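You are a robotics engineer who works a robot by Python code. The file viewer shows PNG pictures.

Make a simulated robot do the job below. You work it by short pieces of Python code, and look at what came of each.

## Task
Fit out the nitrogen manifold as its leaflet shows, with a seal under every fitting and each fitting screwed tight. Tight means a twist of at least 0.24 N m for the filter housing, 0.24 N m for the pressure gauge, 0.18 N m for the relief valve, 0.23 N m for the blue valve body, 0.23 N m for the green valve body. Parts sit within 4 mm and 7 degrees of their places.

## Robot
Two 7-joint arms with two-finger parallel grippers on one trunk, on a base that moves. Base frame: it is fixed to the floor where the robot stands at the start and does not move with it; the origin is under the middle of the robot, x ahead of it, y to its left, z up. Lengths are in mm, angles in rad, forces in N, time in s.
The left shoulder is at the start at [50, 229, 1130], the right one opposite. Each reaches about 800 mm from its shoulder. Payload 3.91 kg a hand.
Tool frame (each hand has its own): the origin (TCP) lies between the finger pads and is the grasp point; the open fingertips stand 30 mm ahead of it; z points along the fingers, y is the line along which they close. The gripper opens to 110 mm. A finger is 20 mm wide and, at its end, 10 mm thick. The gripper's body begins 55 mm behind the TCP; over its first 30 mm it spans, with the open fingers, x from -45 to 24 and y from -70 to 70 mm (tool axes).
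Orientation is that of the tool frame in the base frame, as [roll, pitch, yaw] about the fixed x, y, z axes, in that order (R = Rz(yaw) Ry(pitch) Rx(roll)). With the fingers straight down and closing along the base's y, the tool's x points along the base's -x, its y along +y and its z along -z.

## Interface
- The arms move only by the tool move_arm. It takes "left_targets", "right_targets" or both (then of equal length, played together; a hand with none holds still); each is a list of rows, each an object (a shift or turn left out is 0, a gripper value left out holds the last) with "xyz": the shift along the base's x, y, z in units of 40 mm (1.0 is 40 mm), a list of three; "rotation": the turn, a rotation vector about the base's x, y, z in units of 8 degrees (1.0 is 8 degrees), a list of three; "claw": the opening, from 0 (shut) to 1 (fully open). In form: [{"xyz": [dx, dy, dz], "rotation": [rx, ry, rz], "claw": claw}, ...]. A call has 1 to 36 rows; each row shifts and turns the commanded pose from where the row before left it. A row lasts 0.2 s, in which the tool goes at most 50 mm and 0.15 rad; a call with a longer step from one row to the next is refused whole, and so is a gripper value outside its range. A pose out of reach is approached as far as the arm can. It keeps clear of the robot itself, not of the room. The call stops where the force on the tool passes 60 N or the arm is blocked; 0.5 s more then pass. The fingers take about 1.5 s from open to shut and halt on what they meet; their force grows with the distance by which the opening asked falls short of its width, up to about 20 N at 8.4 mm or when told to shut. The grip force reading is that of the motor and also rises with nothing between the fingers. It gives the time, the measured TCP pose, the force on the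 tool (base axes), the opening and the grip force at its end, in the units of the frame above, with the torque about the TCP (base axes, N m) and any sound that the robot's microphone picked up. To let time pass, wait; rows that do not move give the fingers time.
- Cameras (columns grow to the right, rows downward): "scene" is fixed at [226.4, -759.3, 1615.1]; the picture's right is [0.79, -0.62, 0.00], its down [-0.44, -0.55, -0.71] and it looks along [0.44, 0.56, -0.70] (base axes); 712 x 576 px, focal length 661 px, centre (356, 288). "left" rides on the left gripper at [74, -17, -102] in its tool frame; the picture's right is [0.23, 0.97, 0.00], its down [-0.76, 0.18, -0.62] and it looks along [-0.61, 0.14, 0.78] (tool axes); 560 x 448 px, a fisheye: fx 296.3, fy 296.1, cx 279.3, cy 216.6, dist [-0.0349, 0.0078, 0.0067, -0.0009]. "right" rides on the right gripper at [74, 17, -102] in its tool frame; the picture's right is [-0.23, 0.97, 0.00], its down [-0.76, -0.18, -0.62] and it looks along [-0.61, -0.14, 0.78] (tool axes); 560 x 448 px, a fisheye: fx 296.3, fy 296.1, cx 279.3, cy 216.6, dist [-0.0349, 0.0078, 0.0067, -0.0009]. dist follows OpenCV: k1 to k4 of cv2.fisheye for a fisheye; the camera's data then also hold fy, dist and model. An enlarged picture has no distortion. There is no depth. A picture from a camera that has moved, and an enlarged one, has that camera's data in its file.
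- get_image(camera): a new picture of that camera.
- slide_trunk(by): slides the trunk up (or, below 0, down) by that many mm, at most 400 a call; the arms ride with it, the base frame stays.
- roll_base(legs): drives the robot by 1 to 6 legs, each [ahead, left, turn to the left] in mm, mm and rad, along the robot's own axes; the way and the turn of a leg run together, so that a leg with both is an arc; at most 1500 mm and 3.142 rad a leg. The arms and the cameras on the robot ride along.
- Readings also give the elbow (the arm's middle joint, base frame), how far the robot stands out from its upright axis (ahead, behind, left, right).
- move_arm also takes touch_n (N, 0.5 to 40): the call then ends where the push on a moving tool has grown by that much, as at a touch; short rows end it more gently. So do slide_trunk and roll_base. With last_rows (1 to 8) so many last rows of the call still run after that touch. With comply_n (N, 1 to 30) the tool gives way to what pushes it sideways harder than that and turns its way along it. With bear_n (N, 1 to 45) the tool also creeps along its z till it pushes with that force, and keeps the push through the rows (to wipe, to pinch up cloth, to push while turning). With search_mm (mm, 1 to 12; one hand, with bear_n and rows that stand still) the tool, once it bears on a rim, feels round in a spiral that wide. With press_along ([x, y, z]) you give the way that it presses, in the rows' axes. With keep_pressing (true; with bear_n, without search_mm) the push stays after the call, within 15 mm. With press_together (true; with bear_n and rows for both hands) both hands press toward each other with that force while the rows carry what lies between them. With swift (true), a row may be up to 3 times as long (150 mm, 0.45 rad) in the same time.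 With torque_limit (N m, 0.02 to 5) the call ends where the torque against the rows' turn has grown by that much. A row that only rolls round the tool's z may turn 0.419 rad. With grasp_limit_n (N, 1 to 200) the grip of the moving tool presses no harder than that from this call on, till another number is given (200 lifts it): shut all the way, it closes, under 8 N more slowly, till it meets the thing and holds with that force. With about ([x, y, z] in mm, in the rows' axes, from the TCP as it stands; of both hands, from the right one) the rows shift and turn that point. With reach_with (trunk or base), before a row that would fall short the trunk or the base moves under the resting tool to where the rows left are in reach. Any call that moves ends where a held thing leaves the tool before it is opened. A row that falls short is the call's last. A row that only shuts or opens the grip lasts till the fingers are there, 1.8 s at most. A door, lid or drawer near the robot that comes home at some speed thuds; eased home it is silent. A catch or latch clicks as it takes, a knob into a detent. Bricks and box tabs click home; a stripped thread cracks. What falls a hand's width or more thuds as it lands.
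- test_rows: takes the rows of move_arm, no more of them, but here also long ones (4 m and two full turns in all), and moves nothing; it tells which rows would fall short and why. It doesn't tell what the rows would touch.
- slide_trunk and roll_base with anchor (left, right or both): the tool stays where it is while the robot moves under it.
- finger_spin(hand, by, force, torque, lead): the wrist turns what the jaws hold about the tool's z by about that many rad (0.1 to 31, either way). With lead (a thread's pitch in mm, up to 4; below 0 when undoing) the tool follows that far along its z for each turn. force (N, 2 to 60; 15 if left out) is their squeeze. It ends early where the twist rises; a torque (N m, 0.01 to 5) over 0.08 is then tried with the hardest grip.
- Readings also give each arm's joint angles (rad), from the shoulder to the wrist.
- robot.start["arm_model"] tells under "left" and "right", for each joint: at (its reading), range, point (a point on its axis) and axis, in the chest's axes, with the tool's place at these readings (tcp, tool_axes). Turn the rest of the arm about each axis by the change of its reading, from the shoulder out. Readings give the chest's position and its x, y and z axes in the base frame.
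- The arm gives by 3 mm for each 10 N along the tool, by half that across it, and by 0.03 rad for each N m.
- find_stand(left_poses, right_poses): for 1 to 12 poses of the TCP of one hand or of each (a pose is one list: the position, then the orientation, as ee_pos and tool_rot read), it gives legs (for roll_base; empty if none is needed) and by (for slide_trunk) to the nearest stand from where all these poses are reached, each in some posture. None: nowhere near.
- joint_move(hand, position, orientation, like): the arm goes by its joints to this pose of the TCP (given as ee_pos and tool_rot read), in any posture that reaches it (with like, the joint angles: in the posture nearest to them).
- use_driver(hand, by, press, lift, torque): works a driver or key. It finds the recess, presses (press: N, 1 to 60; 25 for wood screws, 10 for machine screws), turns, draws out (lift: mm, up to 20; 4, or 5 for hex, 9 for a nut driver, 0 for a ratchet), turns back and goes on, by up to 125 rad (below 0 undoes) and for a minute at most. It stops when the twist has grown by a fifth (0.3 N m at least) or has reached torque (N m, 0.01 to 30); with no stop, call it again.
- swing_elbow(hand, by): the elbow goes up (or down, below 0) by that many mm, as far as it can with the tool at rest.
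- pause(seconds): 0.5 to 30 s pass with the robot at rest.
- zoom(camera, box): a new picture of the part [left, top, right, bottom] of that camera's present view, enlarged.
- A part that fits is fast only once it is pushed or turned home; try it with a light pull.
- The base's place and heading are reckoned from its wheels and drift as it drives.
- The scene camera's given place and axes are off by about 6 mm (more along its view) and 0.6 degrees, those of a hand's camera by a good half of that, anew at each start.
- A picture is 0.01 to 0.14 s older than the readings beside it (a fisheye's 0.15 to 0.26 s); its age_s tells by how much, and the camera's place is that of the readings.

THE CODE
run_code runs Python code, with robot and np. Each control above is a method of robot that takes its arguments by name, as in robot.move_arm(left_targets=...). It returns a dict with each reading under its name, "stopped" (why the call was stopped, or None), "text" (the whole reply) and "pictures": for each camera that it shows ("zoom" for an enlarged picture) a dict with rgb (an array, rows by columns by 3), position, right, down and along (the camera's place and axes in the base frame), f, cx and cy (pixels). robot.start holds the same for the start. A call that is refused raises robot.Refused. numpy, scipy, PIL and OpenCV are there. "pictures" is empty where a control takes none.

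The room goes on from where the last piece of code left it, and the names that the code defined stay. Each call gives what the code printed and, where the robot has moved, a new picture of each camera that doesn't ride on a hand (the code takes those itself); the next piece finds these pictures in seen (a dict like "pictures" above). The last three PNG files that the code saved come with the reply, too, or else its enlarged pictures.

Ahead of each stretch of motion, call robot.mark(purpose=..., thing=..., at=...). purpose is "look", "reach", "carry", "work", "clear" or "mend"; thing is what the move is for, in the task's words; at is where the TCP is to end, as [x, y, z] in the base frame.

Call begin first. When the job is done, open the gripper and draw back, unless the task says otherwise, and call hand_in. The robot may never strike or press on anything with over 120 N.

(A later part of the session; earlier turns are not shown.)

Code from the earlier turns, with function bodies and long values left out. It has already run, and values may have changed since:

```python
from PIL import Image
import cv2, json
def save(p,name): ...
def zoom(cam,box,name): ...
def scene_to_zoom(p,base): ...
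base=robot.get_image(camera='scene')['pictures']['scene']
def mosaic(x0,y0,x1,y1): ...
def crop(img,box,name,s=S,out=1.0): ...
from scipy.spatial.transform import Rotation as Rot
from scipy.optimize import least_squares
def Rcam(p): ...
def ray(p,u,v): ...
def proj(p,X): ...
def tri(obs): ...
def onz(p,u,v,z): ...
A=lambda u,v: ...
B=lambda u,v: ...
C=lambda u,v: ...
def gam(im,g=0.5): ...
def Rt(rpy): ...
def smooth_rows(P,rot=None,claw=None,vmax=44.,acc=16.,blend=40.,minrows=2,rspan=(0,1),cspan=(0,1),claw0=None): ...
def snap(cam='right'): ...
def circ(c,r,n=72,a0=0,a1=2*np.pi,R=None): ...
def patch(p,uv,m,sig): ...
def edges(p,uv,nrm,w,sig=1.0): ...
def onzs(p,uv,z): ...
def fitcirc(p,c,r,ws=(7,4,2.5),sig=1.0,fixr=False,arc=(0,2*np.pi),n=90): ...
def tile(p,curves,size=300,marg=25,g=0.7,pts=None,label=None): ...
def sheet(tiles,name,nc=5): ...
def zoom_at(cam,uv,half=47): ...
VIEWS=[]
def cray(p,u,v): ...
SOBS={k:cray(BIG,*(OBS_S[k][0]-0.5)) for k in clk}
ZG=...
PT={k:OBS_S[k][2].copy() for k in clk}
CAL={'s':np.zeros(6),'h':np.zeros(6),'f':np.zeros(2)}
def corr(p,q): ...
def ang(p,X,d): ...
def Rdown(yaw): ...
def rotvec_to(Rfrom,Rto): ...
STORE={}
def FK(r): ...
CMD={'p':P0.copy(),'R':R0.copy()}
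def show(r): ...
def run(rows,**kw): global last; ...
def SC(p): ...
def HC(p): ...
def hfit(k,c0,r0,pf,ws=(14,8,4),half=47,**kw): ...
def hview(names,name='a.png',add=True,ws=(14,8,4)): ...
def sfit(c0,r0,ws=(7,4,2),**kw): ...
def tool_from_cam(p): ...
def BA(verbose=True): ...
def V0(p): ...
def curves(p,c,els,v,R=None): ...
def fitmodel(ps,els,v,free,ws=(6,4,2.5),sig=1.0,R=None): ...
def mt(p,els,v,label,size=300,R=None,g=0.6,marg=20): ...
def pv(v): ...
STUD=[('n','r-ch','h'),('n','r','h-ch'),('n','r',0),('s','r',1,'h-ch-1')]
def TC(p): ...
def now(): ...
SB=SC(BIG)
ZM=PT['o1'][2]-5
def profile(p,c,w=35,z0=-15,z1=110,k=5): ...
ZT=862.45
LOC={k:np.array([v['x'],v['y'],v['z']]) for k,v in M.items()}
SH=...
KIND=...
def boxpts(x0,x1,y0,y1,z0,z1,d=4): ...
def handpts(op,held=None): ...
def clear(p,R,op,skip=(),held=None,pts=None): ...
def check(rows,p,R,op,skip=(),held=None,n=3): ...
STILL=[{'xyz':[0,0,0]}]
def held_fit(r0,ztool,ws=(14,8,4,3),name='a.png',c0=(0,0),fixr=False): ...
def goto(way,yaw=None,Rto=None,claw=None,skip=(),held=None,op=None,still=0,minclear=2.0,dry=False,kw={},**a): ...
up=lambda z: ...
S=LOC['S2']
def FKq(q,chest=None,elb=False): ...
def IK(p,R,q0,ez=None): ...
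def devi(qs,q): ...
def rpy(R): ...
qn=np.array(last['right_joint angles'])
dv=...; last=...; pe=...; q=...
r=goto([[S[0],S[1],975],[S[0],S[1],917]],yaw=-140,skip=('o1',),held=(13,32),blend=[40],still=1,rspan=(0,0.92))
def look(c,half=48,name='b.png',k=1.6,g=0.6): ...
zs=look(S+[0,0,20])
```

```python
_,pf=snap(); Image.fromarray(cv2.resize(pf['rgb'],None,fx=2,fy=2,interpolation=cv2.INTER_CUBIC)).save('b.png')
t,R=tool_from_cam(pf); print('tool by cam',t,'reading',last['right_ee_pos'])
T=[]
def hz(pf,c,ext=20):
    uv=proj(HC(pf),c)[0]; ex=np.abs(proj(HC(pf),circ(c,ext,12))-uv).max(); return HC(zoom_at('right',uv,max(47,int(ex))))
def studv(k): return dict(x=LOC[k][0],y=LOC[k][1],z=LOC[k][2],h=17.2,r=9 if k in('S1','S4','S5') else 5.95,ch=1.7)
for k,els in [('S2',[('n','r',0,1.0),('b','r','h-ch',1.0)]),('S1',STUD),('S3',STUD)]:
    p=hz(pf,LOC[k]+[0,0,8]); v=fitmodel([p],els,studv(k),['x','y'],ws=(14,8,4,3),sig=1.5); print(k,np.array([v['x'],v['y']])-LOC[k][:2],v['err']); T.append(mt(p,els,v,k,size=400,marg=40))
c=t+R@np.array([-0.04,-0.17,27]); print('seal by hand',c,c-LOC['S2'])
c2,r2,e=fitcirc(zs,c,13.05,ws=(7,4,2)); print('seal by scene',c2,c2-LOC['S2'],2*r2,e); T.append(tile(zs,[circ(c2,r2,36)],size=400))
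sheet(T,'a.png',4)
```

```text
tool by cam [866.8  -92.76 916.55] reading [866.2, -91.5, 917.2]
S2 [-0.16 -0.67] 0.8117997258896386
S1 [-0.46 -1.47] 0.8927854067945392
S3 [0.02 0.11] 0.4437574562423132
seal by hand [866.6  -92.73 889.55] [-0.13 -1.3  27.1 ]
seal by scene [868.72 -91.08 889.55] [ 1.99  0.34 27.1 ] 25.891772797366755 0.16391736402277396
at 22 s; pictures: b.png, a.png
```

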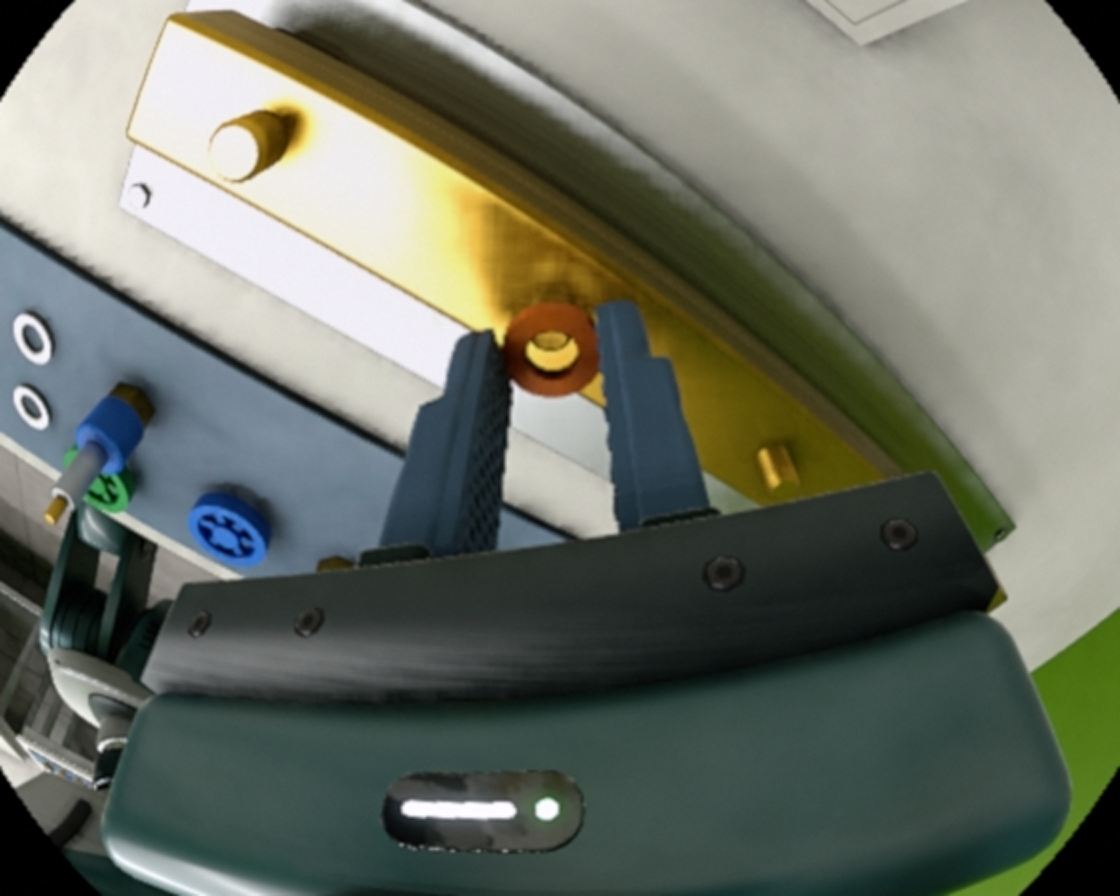

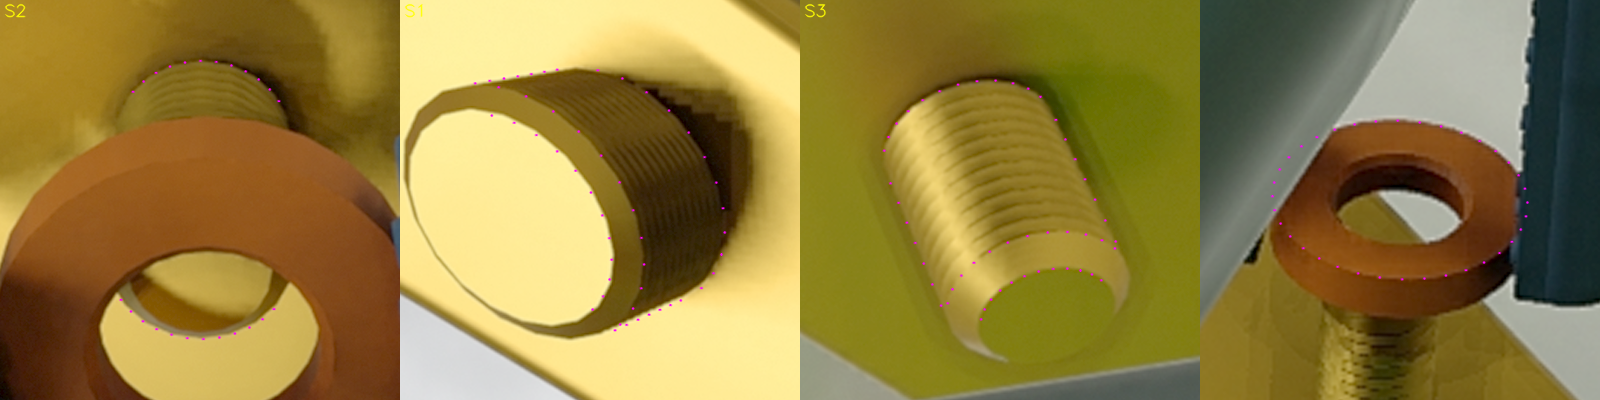

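```python
T=[]
p=hz(pf,LOC['S1']+[0,0,8]); els=[('f','rt','h'),('n','r','h-ch'),('n','r',0),('s','r',1,14)]
v=fitmodel([p],els,{**studv('S1'),'rt':7.2},['x','y','r','rt','h','ch'],ws=(14,8,4,3),sig=1.5); print(pv(v)); T.append(mt(p,els,v,'S1',size=400,marg=40))
p=hz(pf,LOC['S3']+[0,0,8]); els=[('n','rt','h'),('n','r','h-ch'),('n','r',0),('s','r',1,14)]
v=fitmodel([p],els,{**studv('S3'),'rt':4.2},['x','y','r','rt','h','ch'],ws=(14,8,4,3),sig=1.5); print(pv(v)); T.append(mt(p,els,v,'S3',size=400,marg=40))
# stud tip centres as rays
def sray(p,els,v,ws,sig=1.0):
    v=fitmodel([p],els,v,['x','y'],ws=ws,sig=sig); c=np.array([v['x'],v['y'],v['z']+v['h']]); d=(c-p['position'])@Rcam(p); return d/np.linalg.norm(d),v
def tipfit(p,k,ws,sig=1.0):
    v=studv(k); v['rt']=v['r']-1.7; els=[('n','rt','h',1.5),('n','r','h-ch',1.3)]
    v=fitmodel([p],els,v,['x','y'],ws=ws,sig=sig); v=fitmodel([p],els,v,['x','y','r','rt','ch'],ws=ws[-2:],sig=sig)
    c=np.array([v['x'],v['y'],v['z']+v['h']]); d=(c-p['position'])@Rcam(p); print(k,pv(v)); T.append(mt(p,els,v,k,size=400,marg=30)); return d/np.linalg.norm(d)
tr={k:tipfit(SB,k,(4,3,2)) for k in ['S1','S2','S3','S4','S5']}
tr0={k:tipfit(V0(STORE[k]),k,(5,3,2)) for k in ['S2','S3','S4','S5']}
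tr2={k:tipfit(hz(pf,LOC[k]+[0,0,8]),k,(12,6,3),1.5) for k in ['S1','S3']}
sheet(T,'a.png',5)
```

```text
{'x': 882.17, 'y': 6.1, 'z': 862.45, 'h': 17.28, 'r': 8.83, 'ch': 1.86, 'rt': 7.41, 'err': 0.24}
{'x': 850.97, 'y': -190.35, 'z': 862.45, 'h': 17.25, 'r': 5.89, 'ch': 1.82, 'rt': 4.4, 'err': 0.16}
S1 {'x': 882.62, 'y': 7.85, 'z': 862.45, 'h': 17.2, 'r': 9.08, 'ch': 1.85, 'rt': 7.48, 'err': 0.13}
S2 {'x': 866.82, 'y': -91.17, 'z': 862.45, 'h': 17.2, 'r': 6.23, 'ch': 1.66, 'rt': 4.52, 'err': 0.23}
S3 {'x': 850.93, 'y': -190.28, 'z': 862.45, 'h': 17.2, 'r': 6.06, 'ch': 1.81, 'rt': 4.41, 'err': 0.23}
S4 {'x': 835.3, 'y': -289.34, 'z': 862.45, 'h': 17.2, 'r': 9.17, 'ch': 1.68, 'rt': 7.49, 'err': 0.2}
S5 {'x': 819.49, 'y': -388.41, 'z': 862.45, 'h': 17.2, 'r': 8.87, 'ch': 2.05, 'rt': 7.45, 'err': 0.22}
S2 {'x': 867.03, 'y': -91.2, 'z': 862.45, 'h': 17.2, 'r': 6.14, 'ch': 1.8, 'rt': 4.46, 'err': 0.26}
S3 {'x': 851.43, 'y': -190.25, 'z': 862.45, 'h': 17.2, 'r': 5.86, 'ch': 2.09, 'rt': 4.43, 'err': 0.3}
S4 {'x': 835.51, 'y': -289.55, 'z': 862.45, 'h': 17.2, 'r': 9.24, 'ch': 1.71, 'rt': 7.46, 'err': 0.17}
S5 {'x': 819.99, 'y': -388.71, 'z': 862.45, 'h': 17.2, 'r': 9.72, 'ch': 1.33, 'rt': 7.52, 'err': 0.18}
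S1 {'x': 882.99, 'y': 7.43, 'z': 862.45, 'h': 17.2, 'r': 9.33, 'ch': -1.78, 'rt': 7.4, 'err': 0.49}
S3 {'x': 850.92, 'y': -190.41, 'z': 862.45, 'h': 17.2, 'r': 6.04, 'ch': 1.68, 'rt': 4.41, 'err': 0.11}
at 22 s; pictures: a.png
```

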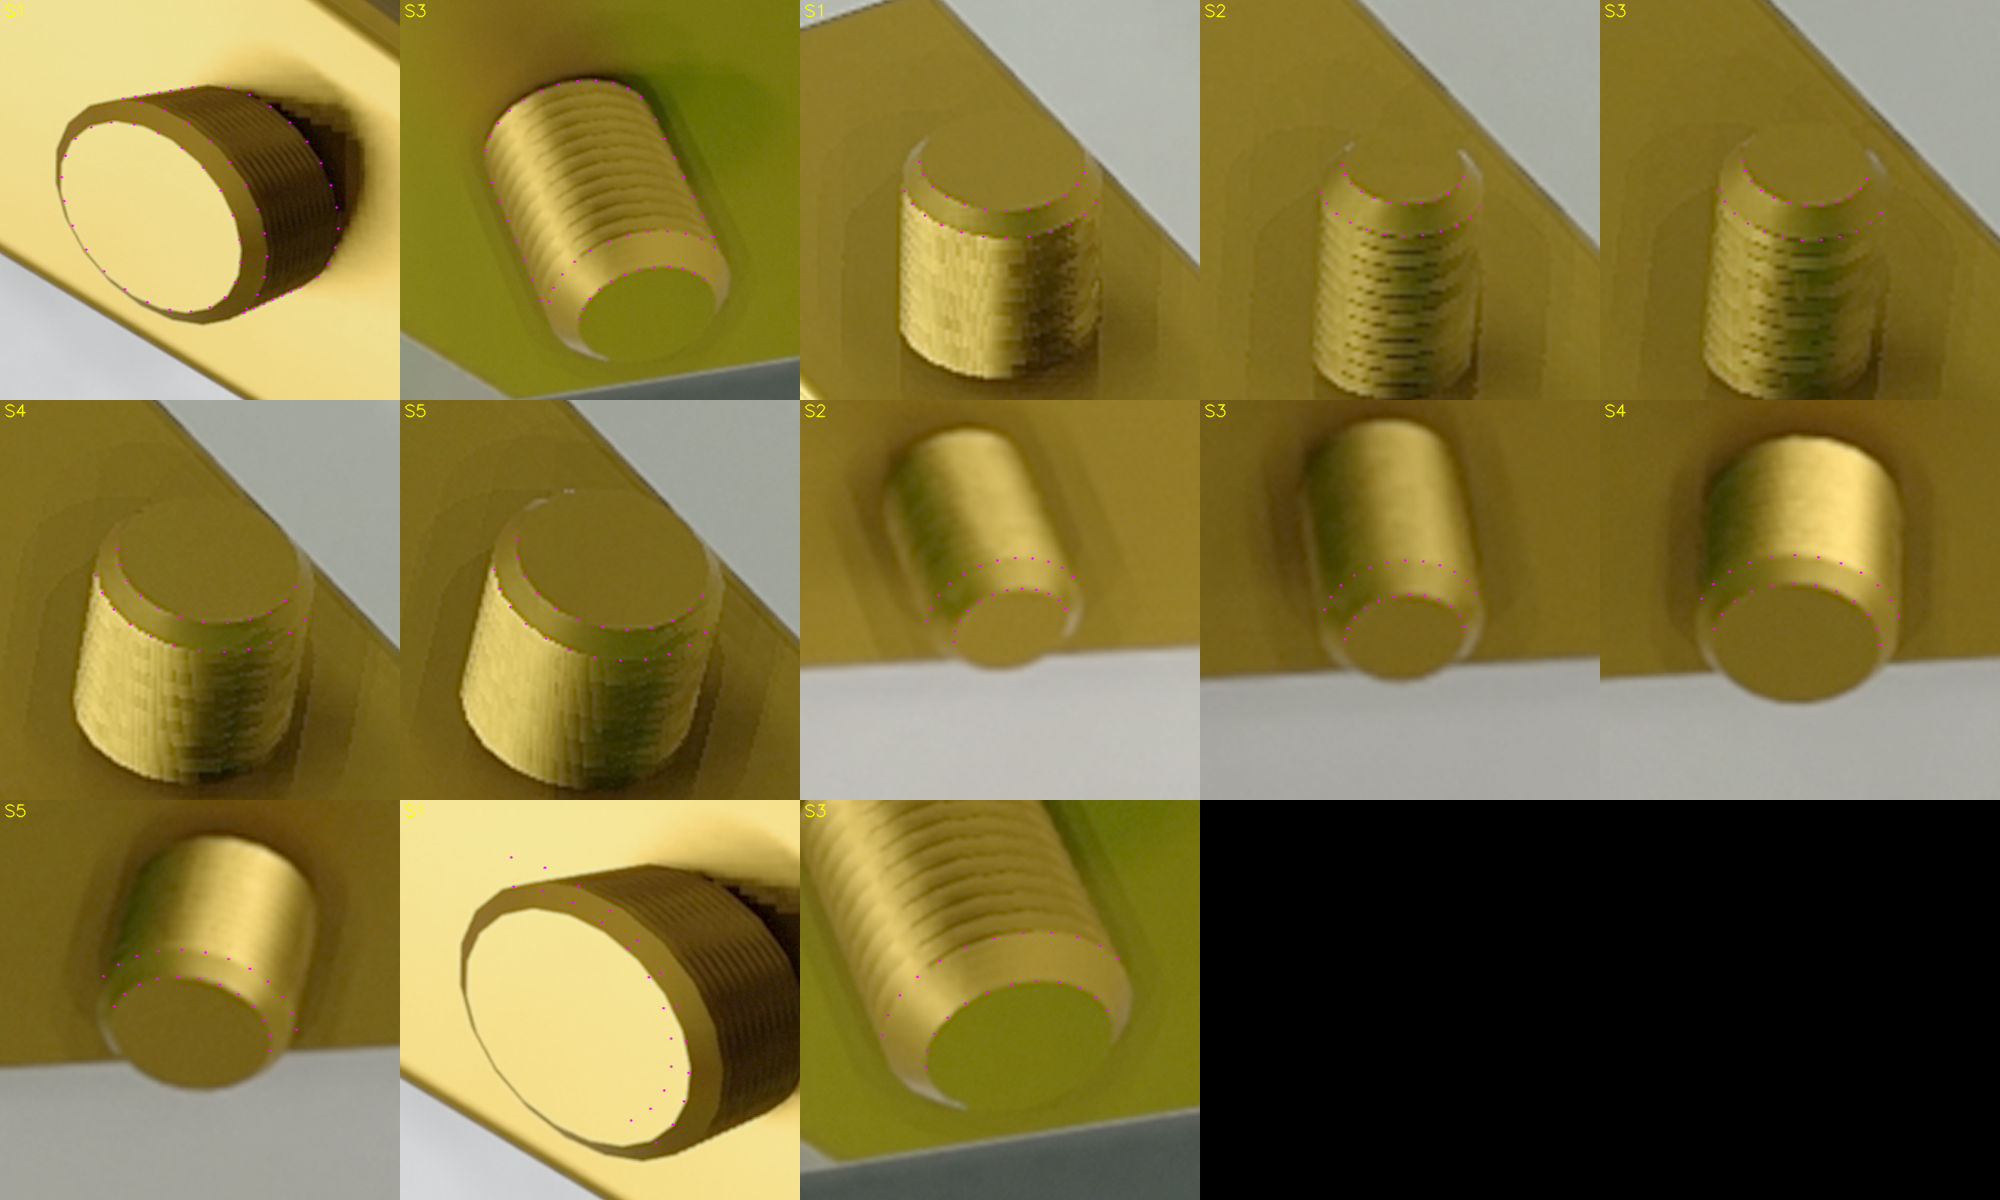

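```python
pc=HC(pf); d=(np.array([882.17,6.1,862.45+17.28])-pc['position'])@Rcam(pc); tr2['S1']=d/np.linalg.norm(d)
for k in tr: PT[k]=LOC[k]+[0,0,17.2]; ZG[k]='tip'; SOBS[k]=tr[k]
VIEWS[0]['obs'].update(tr0)
vw=hview(['w1','w2','bw'],ws=(20,10,5,3)); vw['obs'].update(tr2)
d=(c2-zs['position'])@Rcam(zs); seal_ray=d/np.linalg.norm(d)
BA()
t,R=tool_from_cam(corr(vw['pose'],vw['d'])); hs=held_fit(13,27.0,name=None)[0]; c=t+R@hs; print('tool',t,hs,'seal',c,c-PT['S2'])
o=SC(base)['position']; dd=Rcam(SC(base))@seal_ray; print('off scene ray',(o+dd*((c-o)@dd))-c)
```

```text
w1 [661.87 163.88 812.58] [ 1.09 -2.98  0.  ] 31.99 0.07
w2 [718.67 153.81 812.58] [ 0.62 -2.84  0.  ] 31.98 0.08
bw [645.6    6.38 825.72] [ 1.63 -1.79  0.  ] 51.55 0.12
scene {'w1': 0.03, 'w2': 0.01, 'w3': 0.02, 'o1': 0.02, 'o2': 0.04, 'gw': 0.01, 'bw': 0.04, 's1': 0.06, 's2': 0.01, 'gauge': 0.03, 's1b': 0.03, 'S1': 0.01, 'S2': 0.04, 'S3': 0.08, 'S4': 0.06, 'S5': 0.05}
view [ 0.04 -0.16  0.65  0.61  1.   -0.34] {'w1': 0.02, 'w2': 0.01, 'w3': 0.04, 'o1': 0.03, 'o2': 0.07, 'gw': 0.01, 'bw': 0.02, 's1': 0.05, 's2': 0.01, 'gauge': 0.03, 'S2': 0.05, 'S3': 0.06, 'S4': 0.05, 'S5': 0.07}
view [-0.1  -0.04 -0.54  0.09 -0.77  0.53] {'o1': 0.02, 'o2': 0.03, 'w3': 0.06, 'gauge': 0.04, 's1b': 0.02}
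view [-0.1   0.12 -1.03 -0.47 -0.73  0.17] {'w1': 0.01, 'w2': 0.01, 'bw': 0.03, 'S1': 0.01, 'S3': 0.02}
fing [0.23, 0.11, 0.12, 0.68, 0.1, 0.59, 0.18]
sfing [0.13, 0.49, 0.16]
{'s': array([ 4.7 , -1.91, -1.19,  6.65, -2.41, -4.76]), 'h': array([ 2.  , -1.26, -0.92,  0.06, -2.65, -0.28]), 'f': array([ 1.08, -0.3 ])}
{'gauge': 855.85, 'seal': 812.55, 'sl': 837.6, 'tip': 879.77, 'wheel': 825.57} sd z [0.34 0.29 0.31 0.4  0.33] sd xy [0.65 0.79] [0.44 0.35]
w1 [660.94 166.23 812.55]; w2 [718.14 155.95 812.55]; w3 [ 579.33 -340.06  812.55]; o1 [ 594.99 -155.13  812.55]; o2 [ 577.65 -254.65  812.55]; gw [639.06 103.94 825.57]; bw [644.01   7.83 825.57]; s1 [ 648.25 -188.86  837.6 ]; s2 [ 568.61 -392.7   837.6 ]; gauge [ 635.15 -280.28  855.85]; s1b [ 601.52 -210.28  837.6 ]; S1 [882.34   7.   879.77]; S2 [866.41 -91.89 879.77]; S3 [ 850.58 -190.74  879.77]; S4 [ 834.71 -289.81  879.77]; S5 [ 818.95 -388.74  879.77]; 
tool [867.16 -92.36 917.47] [-0.04 -0.2  27.  ] seal [866.93 -92.3  890.47] [ 0.52 -0.41 10.7 ]
off scene ray [ 0.58 -0.37  0.17]
at 22 s; pictures: a.png
```

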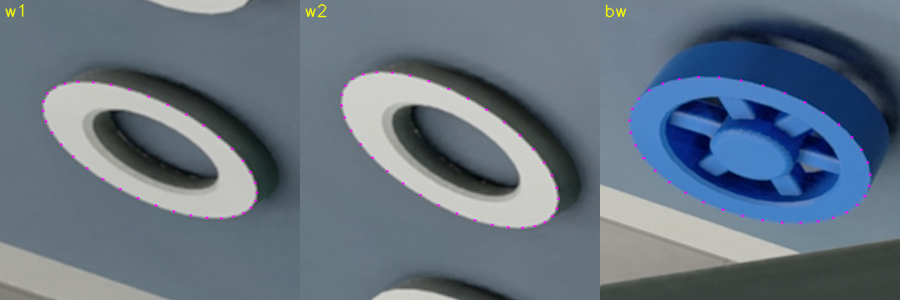

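```python
r=robot.pause(seconds=0.5); last=r; show(r)
def stip(k): return 7.5 if k in('S1','S4','S5') else 4.5
def hand_tip(pf,k,T=None,c0=None):
    c0=PT[k] if c0 is None else c0
    p=hz(pf,c0-[0,0,6]); v=dict(x=c0[0],y=c0[1],z=c0[2]-17.2,h=17.2,rt=stip(k),r=stip(k)+1.5,ch=1.8)
    els=[('f','rt','h'),('n','r','h-ch',1.3),('n','r',0,1.2),('s','r',2,14)]
    v=fitmodel([p],els,v,['x','y'],ws=(16,9,5,3),sig=1.5); c=np.array([v['x'],v['y'],c0[2]]); d=(c-p['position'])@Rcam(p)
    if T is not None: T.append(mt(p,els,v,k))
    return c,d/np.linalg.norm(d),v['err']
def pnp(vw):
    def f(q):
        ph=corr(corr(vw['pose'],q),CAL['h']); return np.concatenate([ang(ph,PT[k],d)/0.1 for k,d in vw['obs'].items()]+[q[:3]/0.6,q[3:]/1.5])
    s=least_squares(f,np.zeros(6),loss='soft_l1'); vw['d']=s.x; return tool_from_cam(corr(vw['pose'],s.x))
_,pf=snap(); vw=hview(['w1','w2','bw'],ws=(20,10,5,3),add=False,name=None); T=[]
for k in ['S1','S3']:
    c,d,e=hand_tip(pf,k,T); vw['obs'][k]=d; print(k,c-PT[k],e)
t,R=pnp(vw); print(vw['d'],t,tool_from_cam(pf)[0],FK(last)[0]); c=t+R@held_fit(13,27.0,name=None)[0]; print('hand',c-PT['S2'])
c2,r2,e,d,pc=sfit(c,13.05); print('scene',c2-PT['S2']); T.append(tile(pc,[circ(c2,r2,36)])); sheet(T,'a.png',3)
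```

```text
t 22.5 pos [866.2, -91.3, 917.4] cmd [866.73 -91.43 917.  ] yaw/tilt [-140.06   -0.06    0.15] F [-0.1, -0.4, -0.5] T [-0.02, 0.0, 0.01] open 24.8 grip 20.1 j [1.401, 0.49, -1.319, 1.173, -1.778, 1.67, -0.049] chest [289.8, 102.6, 1125.9]  
w1 [660.79 165.45 812.55] [-0.15 -0.78  0.  ] 32.15 0.1
w2 [717.88 155.19 812.55] [-0.25 -0.75  0.  ] 32.11 0.09
bw [644.13   7.46 825.57] [ 0.12 -0.37  0.  ] 51.81 0.12
S1 [-0.61 -0.2   0.  ] 0.6585999937967439
S3 [-0.26  0.68  0.  ] 0.47776074082835923
[ 0.46 -0.11 -0.9  -0.01 -0.53  0.68] [867.48 -92.68 917.29] [866.73 -92.62 916.66] [867.61 -91.96 918.23]
hand [ 0.85 -0.75 10.53]
scene [ 1.54 -0.13 10.53]
at 23 s; pictures: scene, a.png
```

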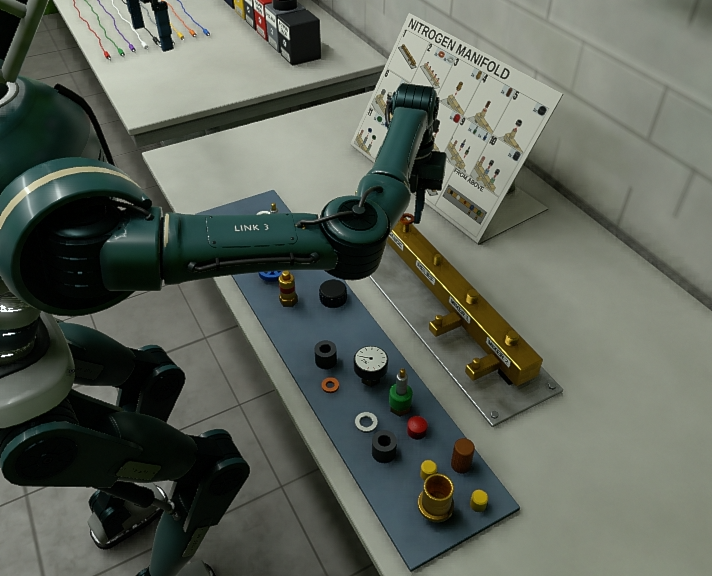

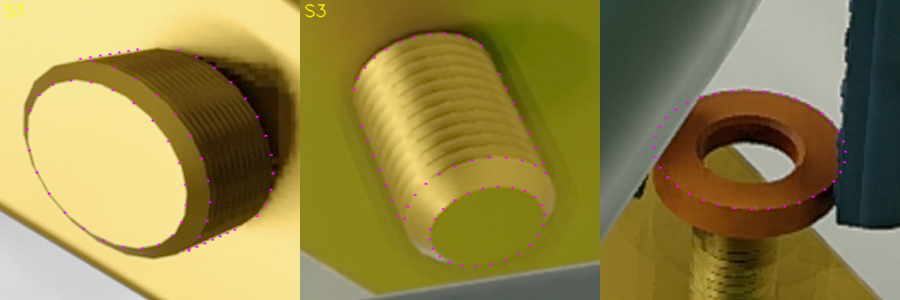

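```python
for k in ['S1','S2','S3','S4','S5']: LOC[k]=PT[k]-[0,0,17.2]
ZT=LOC['S3'][2]; S=LOC['S2']
def dz(*steps): return [{'xyz':[0,0,s/40]} for s in steps]
rows=[{'xyz':[-1.05/40,0.55/40,-2.0/40]}]+dz(-2.5,-2.5,-3,-4,-4,-3,-1.5,-1,-1,-1)
r=run(rows,touch_n=4.0); print(now()[0])
print(held_fit(13,27.0)); zs=look(S+[0,0,10])
```

```text
t 25.1 pos [865.6, -90.5, 893.5] cmd [865.68 -90.88 891.5 ] yaw/tilt [-140.06   -0.17    0.15] F [-1.2, 0.0, 0.2] T [-0.01, 0.01, 0.01] open 24.8 grip 20.0 j [1.363, 0.485, -1.333, 1.162, -1.796, 1.627, -0.052] chest [289.5, 102.5, 1125.9]  
   > right joints allow a turn about the tool's z of: [3.142, -2.967]
[866.34 -91.04 893.6 ]
(array([-0.04, -0.2 , 27.  ]), np.float64(26.06268243602891), np.float64(0.3662338007590161))
at 25 s; pictures: scene, a.png, b.png
```

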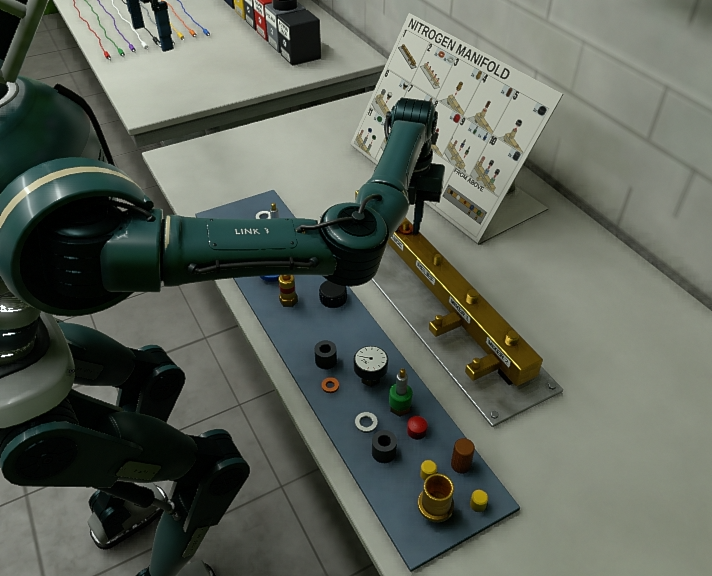

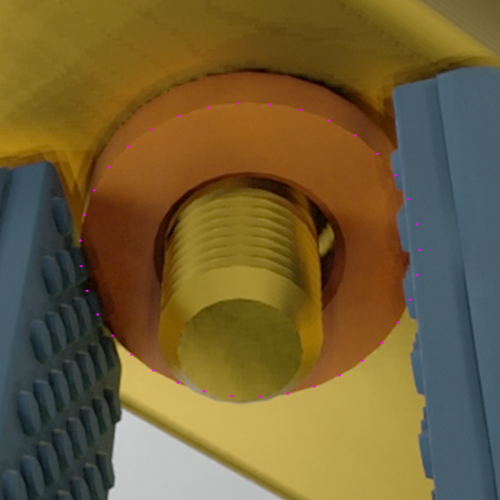

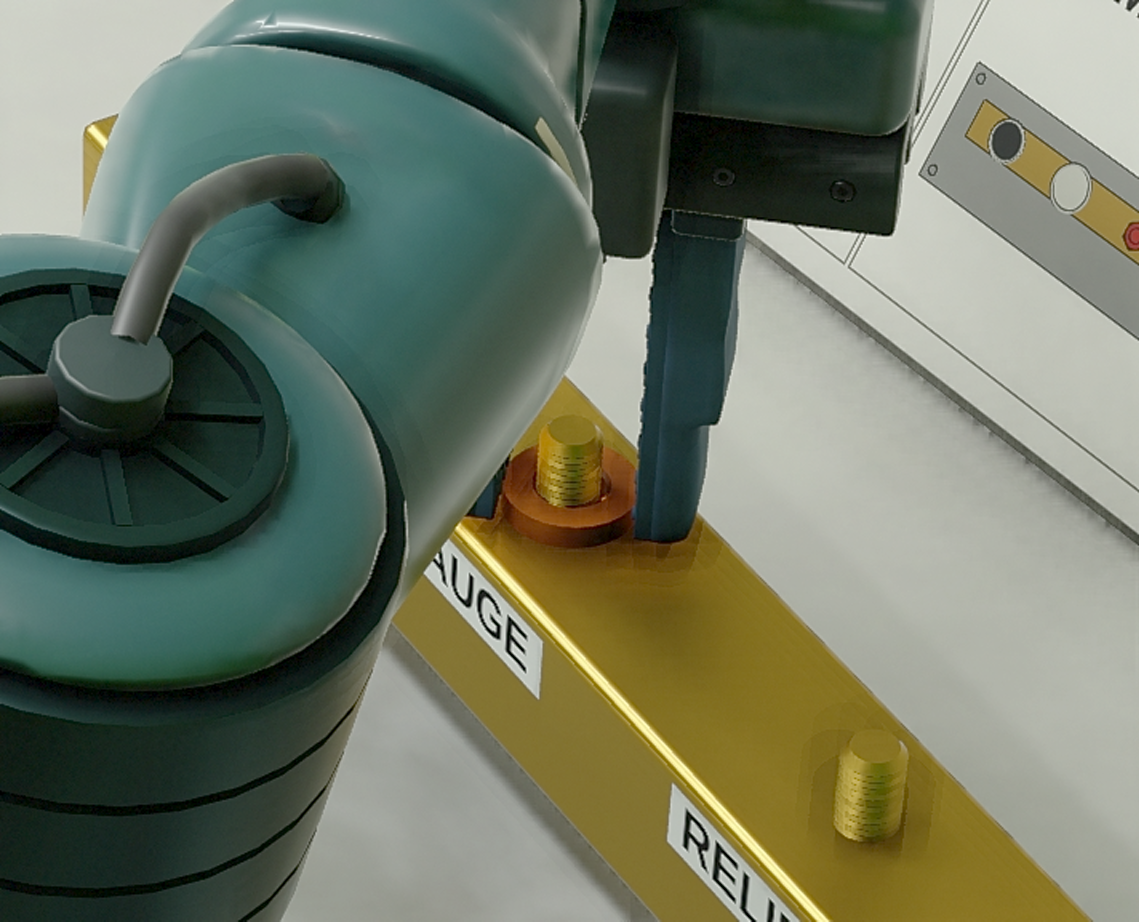

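```python
p,R=now()
for uv,xx in [((650,257),-45),((893,234),-24),((668,208),-24)]:
    o,d=ray(zs,uv[0]/1.6,uv[1]/1.6); o=R.T@(o-p); d=R.T@d; print(o+d*(xx-o[0])/d[0])
BODY=np.vstack([boxpts(-24,24,-70,70,-100,-55,3),boxpts(-45,-24,-30,30,-100,-60,3),boxpts(55,105,-5,40,-130,-85,6)])
LOC['o1']=LOC['S2'].copy()
for k in ['w1','w2','w3','o2','gw','bw','s2','gauge']: LOC[k]=np.r_[PT[k][:2],ZM]
def scan(k,tip,op,ys=range(-230,-79,10)):
    print(k,[(y,int(min(clear(LOC[k]+[0,0,30+tip],Rdown(y),op,skip=(k,'bar')).values()))) for y in ys])
scan('o2',0.5,35); scan('w3',0.5,41); scan('w1',0.5,41); scan('w2',0.5,41)
print(clear(LOC['o2']+[0,0,30.5],Rdown(-160),35))
```

```text
[-45.    17.2  -61.28]
[-24.    56.76 -57.12]
[-24.    17.51 -56.49]
o2 [(-230, 0), (-220, 0), (-210, 1), (-200, 0), (-190, 0), (-180, 0), (-170, 4), (-160, 9), (-150, 6), (-140, 3), (-130, 3), (-120, 4), (-110, 4), (-100, 3), (-90, 3), (-80, 5)]
w3 [(-230, 6), (-220, 1), (-210, 0), (-200, 0), (-190, 1), (-180, 0), (-170, 0), (-160, 2), (-150, 8), (-140, 10), (-130, 2), (-120, -2), (-110, -1), (-100, -2), (-90, -1), (-80, -2)]
w1 [(-230, 9), (-220, 7), (-210, 7), (-200, 9), (-190, 8), (-180, 7), (-170, 8), (-160, 11), (-150, 15), (-140, 14), (-130, 11), (-120, 9), (-110, 10), (-100, 11), (-90, 10), (-80, 9)]
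w2 [(-230, 16), (-220, 6), (-210, 0), (-200, 3), (-190, 3), (-180, 1), (-170, 3), (-160, 14), (-150, 19), (-140, 14), (-130, 11), (-120, 9), (-110, 10), (-100, 11), (-90, 10), (-80, 9)]
{'gv': 32.0658630870166, 'red': 89.07528865981787, 'cap': 124.47750777844392, 'w3': 39.698563735468085, 'o2': 4.558212218974067, 's2': 73.30975816126663, 'gauge': 10.568284317225299, 's1': 9.897169507776638, 'bar': 137.31993155647618}
at 25 s; pictures: none, as the robot has not moved
```

```python
def now():
    _,pf=snap(); t,R=tool_from_cam(pf); R2=Rt(last['right_tool_rot']); t3,R3=FK(last)
    return (t+np.array(last['right_ee_pos'])+0.6*t3)/2.6, Rot.from_matrix([R,R2]).mean().as_matrix()
def goto(way,yaw=None,Rto=None,claw=None,skip=(),held=None,op=None,still=0,minclear=2.0,dry=False,kw={},pre=[],**a):
    p,R=now(); CMD['p']=p.copy(); CMD['R']=R.copy()
    Rto=Rto if Rto is not None else (Rdown(yaw) if yaw is not None else R)
    way=[np.array(w(p) if callable(w) else w,float) for w in way]
    rows,X=smooth_rows([p]+way,rot=rotvec_to(R,Rto),claw=claw,**a)
    op=op if op is not None else (claw*110 if claw is not None else last['right_opening'])
    cl=check(rows,p,R,op,skip,held); txt=robot.test_rows(right_targets=rows)['text']
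    print(len(rows),'rows',cl,txt if 'every row' not in txt else '')
    if dry: return rows
    if (cl and min(cl.values())<minclear) or 'every row' not in txt: raise RuntimeError('not run')
    return run(list(pre)+rows+STILL*still,**kw)
def at(k,z,dx=0,dy=0): return [LOC[k][0]+dx,LOC[k][1]+dy,z]
def release(op,thing):
    p=np.array(last['right_ee_pos']); robot.mark(purpose='clear',thing=thing,at=p.tolist()); return run([{'claw':op/110}])
release(36,'orange seal')
robot.mark(purpose='reach',thing='second orange seal',at=at('o2',838))
r=goto([up(955),at('o2',950),at('o2',858)],yaw=-158,claw=36/110,skip=('o1','bar'),blend=[40,40],still=1)
def target_in_hand(k,ztop,r0,ws=(20,10,5,3),name='a.png',**kw):
    _,pf=snap(); c,r,e,d,pc=hfit(k,np.r_[LOC[k][:2],ztop],r0,pf,ws=ws,**kw); t,R=tool_from_cam(pf)
    print(k,'seen at',c,'vs',c[:2]-LOC[k][:2],'dia',round(2*r,2),'err',round(e,2),'tool',t)
    if name: Image.fromarray(tile(pc,[circ(c,r,36)],size=500,marg=120,g=0.6)).save(name)
    return c-t
d=target_in_hand('o2',ZM+5,13); print(d)
```

```text
t 25.6 pos [866.6, -90.7, 892.2] cmd [865.68 -90.88 891.5 ] yaw/tilt [-140.06   -0.17    0.15] F [0.1, 0.3, -0.1] T [-0.01, 0.0, -0.05] open 35.6 grip 0.1 j [1.363, 0.485, -1.335, 1.162, -1.796, 1.625, -0.052] chest [289.7, 102.6, 1125.9]  
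   > right joints allow a turn about the tool's z of: [3.142, -2.967]
13 rows {'S2': 8.5, 'gauge': 9.5, 's1': 12.3, 'o2': 16.2, 'gv': 39.3} 
t 28.6 pos [575.1, -253.4, 856.8] cmd [ 577.65 -254.65  858.  ] yaw/tilt [-158.06    0.34   -0.15] F [-1.1, 0.3, 0.3] T [0.03, -0.01, 0.01] open 35.6 grip 0.0 j [1.011, 1.597, -1.332, 2.32, -1.784, 1.321, 0.365] chest [289.7, 102.6, 1125.9]  
   > right joints allow a turn about the tool's z of: [2.618, -3.316]
o2 seen at [ 579.26 -253.76  812.58] vs [1.61 0.89] dia 25.29 err 0.28 tool [ 575.68 -253.86  857.68]
[  3.59   0.1  -45.1 ]
at 29 s; pictures: scene, a.png
```

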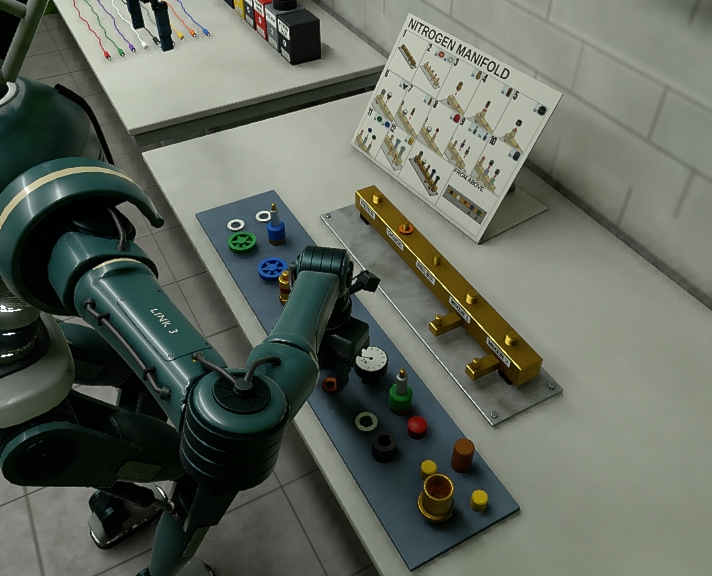

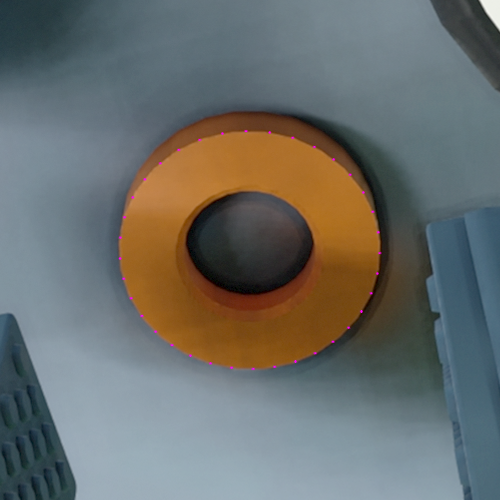

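```python
def target_in_hand(k,ztop,r0,ws=(20,10,5,3),name='a.png',**kw):
    _,pf=snap(); c,r,e,d,pc=hfit(k,np.r_[LOC[k][:2],ztop],r0,pf,ws=ws,**kw); t,R=tool_from_cam(pf)
    o=pc['position']; c2=o+(c-o)*r0/r
    print(k,'seen vs known',c[:2]-LOC[k][:2],'scaled',c2-np.r_[LOC[k][:2],ztop],'dia',round(2*r,2),'err',round(e,2),'tool',t)
    if name: Image.fromarray(tile(pc,[circ(c,r,36)],size=500,marg=120,g=0.6)).save(name)
    return c2-t
def pick_seal(d):
    p,R=now(); h=p[2]-(ZM+30); rv=rotvec_to(R,Rdown(Rot.from_matrix(R@np.diag([-1.,1,-1])).as_euler('ZYX',degrees=True)[0]))/np.radians(8)
    n=max(int(np.ceil((h-3)/4.8)),2)
    rows=[{'xyz':[d[0]/80*(i<2),d[1]/80*(i<2),-(h-3)/n/40],'rotation':(rv/2*(i<2)).tolist()} for i in range(n)]+dz(-1.5,-1.2,-1,-1,-1,-1,-1)+[{'claw':0.0}]
    return run(rows,touch_n=2.0,last_rows=1)
r=pick_seal([2.0,-1.2]); p,R=now(); print(p)
zt=p[2]-ZM-5; print(held_fit(13,zt))
```

```text
t 31.6 pos [578.2, -255.6, 839.4] cmd [ 579.65 -255.85  833.53] yaw/tilt [-158.11   -0.11    0.09] F [-0.3, 0.6, -1.1] T [0.0, 0.02, -0.01] open 24.4 grip 20.2 j [0.974, 1.569, -1.358, 2.286, -1.833, 1.286, 0.368] chest [289.8, 102.6, 1125.9]  
   > right joints allow a turn about the tool's z of: [2.618, -3.316]
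   > a touch in row 9; it went on from row 12
[ 578.2  -256.09  838.8 ]
(array([-0.06, -0.09, 26.22]), np.float64(26.093286150213313), np.float64(0.3448627475552347))
at 32 s; pictures: scene, a.png
```

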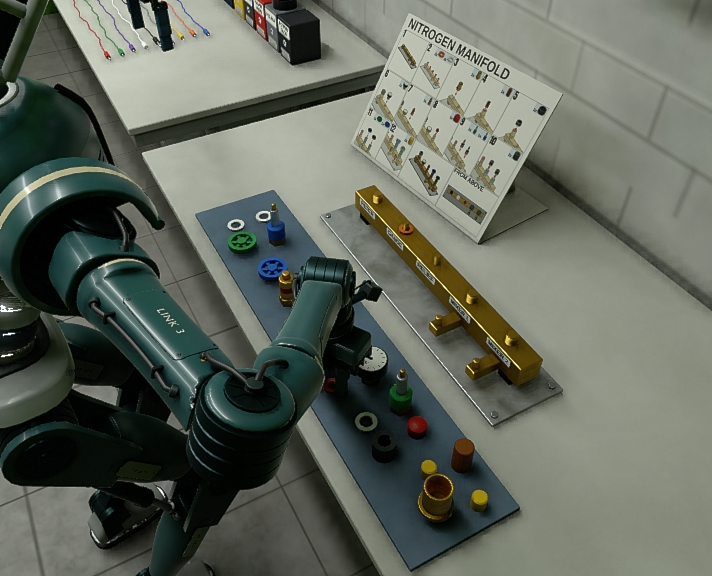

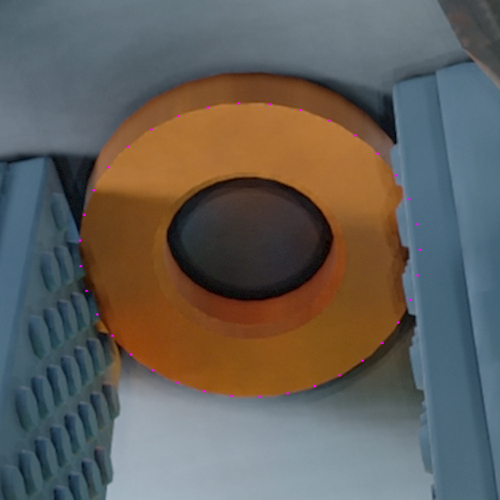

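```python
def stud_in_hand(pf,k,els,ws=(16,9,5,3),T=None):
    p=hz(pf,LOC[k]+[0,0,8]); v=dict(x=LOC[k][0],y=LOC[k][1],z=LOC[k][2],h=17.2,rt=stip(k),r=stip(k)+1.4,ch=1.8)
    v=fitmodel([p],els,v,['x','y'],ws=ws,sig=1.5)
    if T is not None: T.append(mt(p,els,v,k,size=450,marg=110))
    return np.array([v['x'],v['y'],LOC[k][2]+8]),v['err']
def combine(cs,ch,ref_h,ref,zprior,sz=0.6,ocam=None):
    """cs: held feature seen by the scene camera on plane z; ch: same by hand pose; ref_h: target seen by hand; ref: its known place"""
    os=SC(base)['position']; rows=[]; rhs=[]
    if cs is not None:
        g=(cs-os)[:2]/(cs-os)[2]
        for i in(0,1): a=np.zeros(3); a[i]=1; a[2]=-g[i]; rows.append(a/0.2); rhs.append((cs-ch)[i]/0.2)
    if ref_h is not None:
        g=(ref_h-ocam)[:2]/(ref_h-ocam)[2]
        for i in(0,1): a=np.zeros(3); a[i]=1; a[2]=-g[i]; rows.append(a/0.3); rhs.append((ref-ref_h)[i]/0.3)
    for i,s in enumerate((1.0,1.0,sz)): a=np.zeros(3); a[i]=1; rows.append(a/s); rhs.append(zprior[i]/s)
    x=np.linalg.lstsq(np.array(rows),np.array(rhs),rcond=None)[0]; res=np.array(rows)@x-np.array(rhs)
    return ch+x,res
def seal_offset(k,ro,zt):
    _,pf=snap(); T=[]; t,R=tool_from_cam(pf); p,_=now(); hs,dia,e=held_fit(ro,zt,name=None); ch=t+R@hs
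    cs,r2,e2,d,pc=sfit(ch,ro+0.03); T.append(tile(pc,[circ(cs,r2,36)],size=450,marg=50))
    sh,e3=stud_in_hand(pf,k,[('n','r',0,1.0),('b','r','h-ch',1.0)],T=T)
    c,res=combine(cs if e2<0.4 else None,ch,sh,LOC[k]+[0,0,8],p-t,ocam=HC(pf)['position'])
    print('held',hs,round(dia,2),'| scene',(cs-LOC[k])[:2],round(2*r2,2),round(e2,2),'| hand',(ch-sh)[:2],round(e3,2),'| reading',(p+R@hs-LOC[k]),'| best',c-LOC[k],res)
    sheet(T,'a.png',2); return c-LOC[k]
robot.mark(purpose='carry',thing='orange seal to the RELIEF stud',at=at('S3',ZT+31))
r=goto([up(950),at('S3',955),at('S3',916)],yaw=-140,skip=('o2',),held=(13,zt+5),blend=[45,25],still=2,rspan=(0.25,0.95))
off=seal_offset('S3',13,zt)
```

```text
12 rows {'S3': 5.0, 'gauge': 11.2, 's1': 12.0, 'bar': 22.2, 'gv': 32.7} 
t 34.4 pos [852.8, -190.0, 915.0] cmd [ 850.58 -190.74  916.  ] yaw/tilt [-140.24   -0.23    0.21] F [0.0, 0.3, -0.5] T [0.0, 0.03, -0.01] open 24.3 grip 19.5 j [1.319, 0.7, -1.204, 1.244, -1.824, 1.702, -0.206] chest [288.9, 103.4, 1127.6]  
   > right joints allow a turn about the tool's z of: [3.316, -2.793]
held [ 0.03 -0.19 26.22] 26.06 | scene [ 2.91 -0.48] 25.77 0.17 | hand [ 2.18 -0.74] 0.26 | reading [ 1.73  0.35 26.53] | best [ 2.51 -0.7  27.2 ] [-0.51  0.29  0.54 -0.12  0.78 -1.04  1.11]
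at 34 s; pictures: scene, a.png
```

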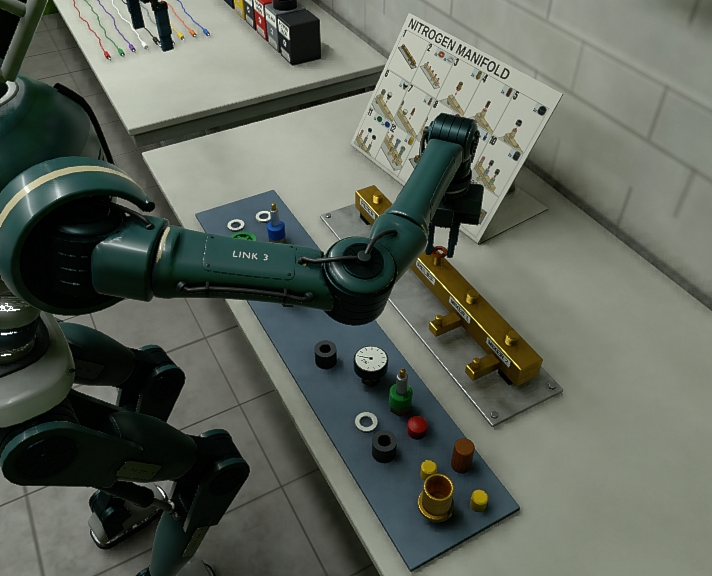

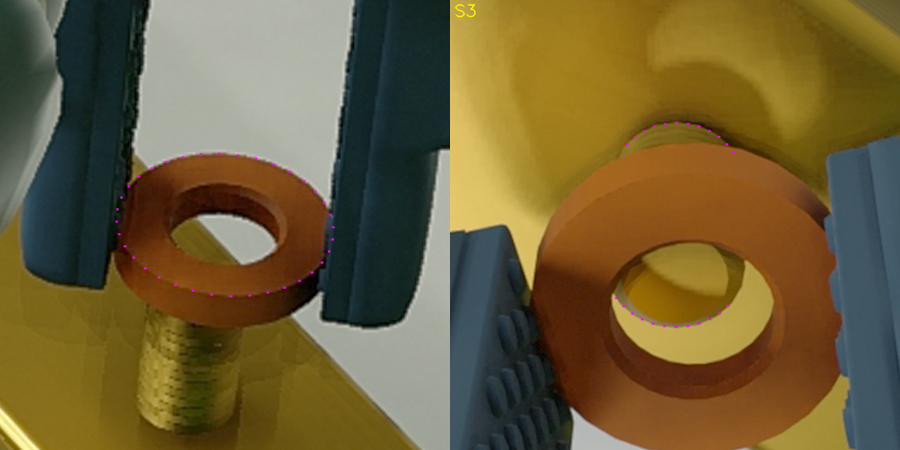

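```python
def set_seal(off):
    p,R=now(); h=off[2]-5; rv=rotvec_to(R,Rdown(Rot.from_matrix(R@np.diag([-1.,1,-1])).as_euler('ZYX',degrees=True)[0]))
    dxy=-off[:2]-np.cross(rv,R@np.array([0,0,30.]))[:2]
    rest=h-7.0+0.8; n=int(np.ceil(rest/3.8))
    rows=[{'xyz':[dxy[0]/40,dxy[1]/40,-1.5/40],'rotation':(rv/np.radians(8)).tolist()}]+dz(-2.5,-3)+dz(*[-rest/n]*n)+dz(-0.8)+STILL
    r=run(rows,touch_n=4.0); p2=now()[0]; print('went down',p[2]-p2[2],'of',h); return r
r=set_seal(off); print(held_fit(13,zt))
```

```text
t 36.8 pos [849.3, -187.8, 893.2] cmd [ 847.99 -190.17  892.2 ] yaw/tilt [-140.29    0.23    0.09] F [1.6, -0.3, -0.3] T [-0.03, 0.01, 0.02] open 24.3 grip 19.8 j [1.278, 0.712, -1.21, 1.264, -1.833, 1.655, -0.197] chest [288.9, 103.3, 1127.6] STOP stopped in row 9 (right hand): the force on the tool changed by as much as was asked; the commanded pose now lies on the row's line, as far along as the tool got
   > right joints allow a turn about the tool's z of: [3.316, -2.793]
   > stopped in row 9 (right hand): the force on the tool changed by as much as was asked; the commanded pose now lies on the row's line, as far along as the tool got
went down 22.187935662162317 of 22.19598912256447
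(array([ 0.03, -0.16, 26.22]), np.float64(26.43395884702229), np.float64(0.37563010245963274))
at 37 s; pictures: scene, a.png
```

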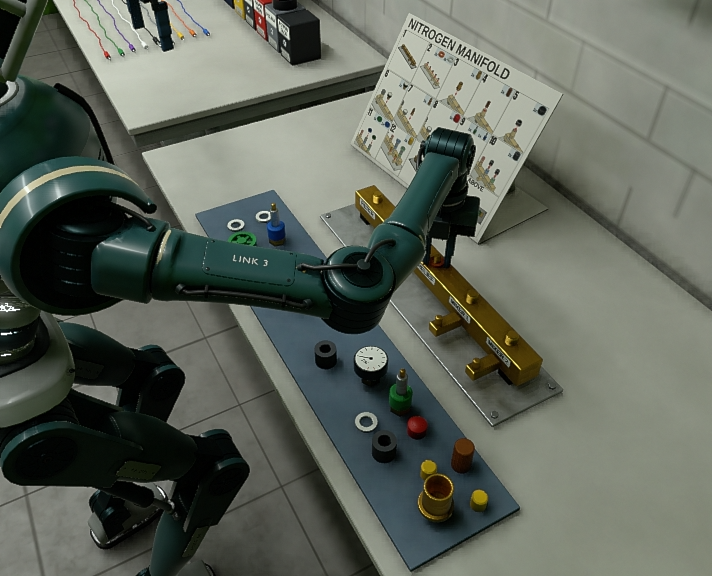

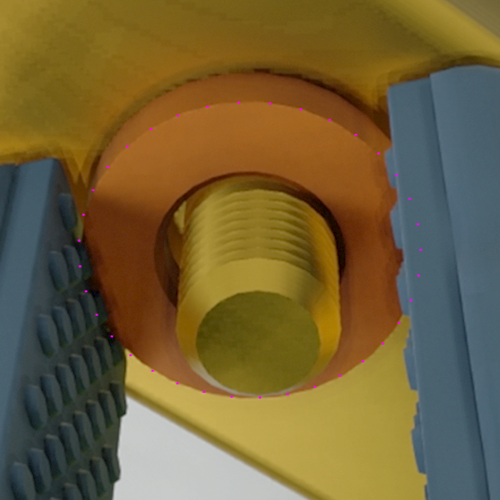

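```python
LOC['o2']=LOC['S3'].copy()
def verify(keys):
    """check in the scene camera that waiting parts have not moved (where the arm does not hide them)"""
    cur=robot.get_image(camera='scene')['pictures']['scene']['rgb'].astype(float); out={}
    for k in keys:
        uv=proj(SC(base),LOC[k]+[0,0,SH[KIND[k]][-1][2]/2])[0].astype(int); a=cur[uv[1]-12:uv[1]+12,uv[0]-12:uv[0]+12]; b=REF[uv[1]-12:uv[1]+12,uv[0]-12:uv[0]+12]
        a=a-a.mean((0,1)); b=b-b.mean((0,1)); out[k]=round(float((a*b).sum()/np.sqrt((a*a).sum()*(b*b).sum())),2)
    print('match',out)
REF=base['rgb'].astype(float)
verify(['w3','s2','gv','gauge','red','w1','w2','bv'])
release(42,'orange seal')
robot.mark(purpose='reach',thing='white seal',at=at('w3',838))
r=goto([up(955),at('w3',960),at('w3',858)],yaw=-145,claw=42/110,skip=('o2','bar'),blend=[40,35],still=2)
d=target_in_hand('w3',ZM+5,16.02); print(d)
```

```text
match {'w3': 0.99, 's2': 0.98, 'gv': 0.97, 'gauge': 1.0, 'red': 0.98, 'w1': 1.0, 'w2': 0.98, 'bv': 0.99}
t 37.6 pos [848.1, -188.6, 893.1] cmd [ 847.99 -190.17  892.2 ] yaw/tilt [-140.29    0.23    0.09] F [0.5, 0.5, 0.1] T [0.01, 0.02, 0.0] open 42.2 grip 0.0 j [1.278, 0.714, -1.21, 1.269, -1.833, 1.655, -0.194] chest [288.9, 103.4, 1127.6]  
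   > right joints allow a turn about the tool's z of: [3.316, -2.793]
13 rows {'S3': 9.3, 's2': 12.5, 'gv': 15.4, 'w3': 16.2, 'red': 27.9} 
t 40.7 pos [579.8, -341.9, 858.2] cmd [ 579.33 -340.06  858.  ] yaw/tilt [-145.11    0.      0.03] F [-0.8, 0.4, 0.5] T [-0.07, -0.02, -0.03] open 42.2 grip 0.1 j [0.946, 1.737, -1.293, 2.119, -1.667, 1.23, -0.202] chest [288.8, 103.4, 1127.6]  
   > right joints allow a turn about the tool's z of: [3.142, -2.793]
w3 seen vs known [-0.37 -0.5 ] scaled [ 0.13 -0.34  0.98] dia 32.25 err 0.23 tool [ 580.73 -343.35  859.49]
[ -1.27   2.95 -45.93]
at 41 s; pictures: scene, a.png
```

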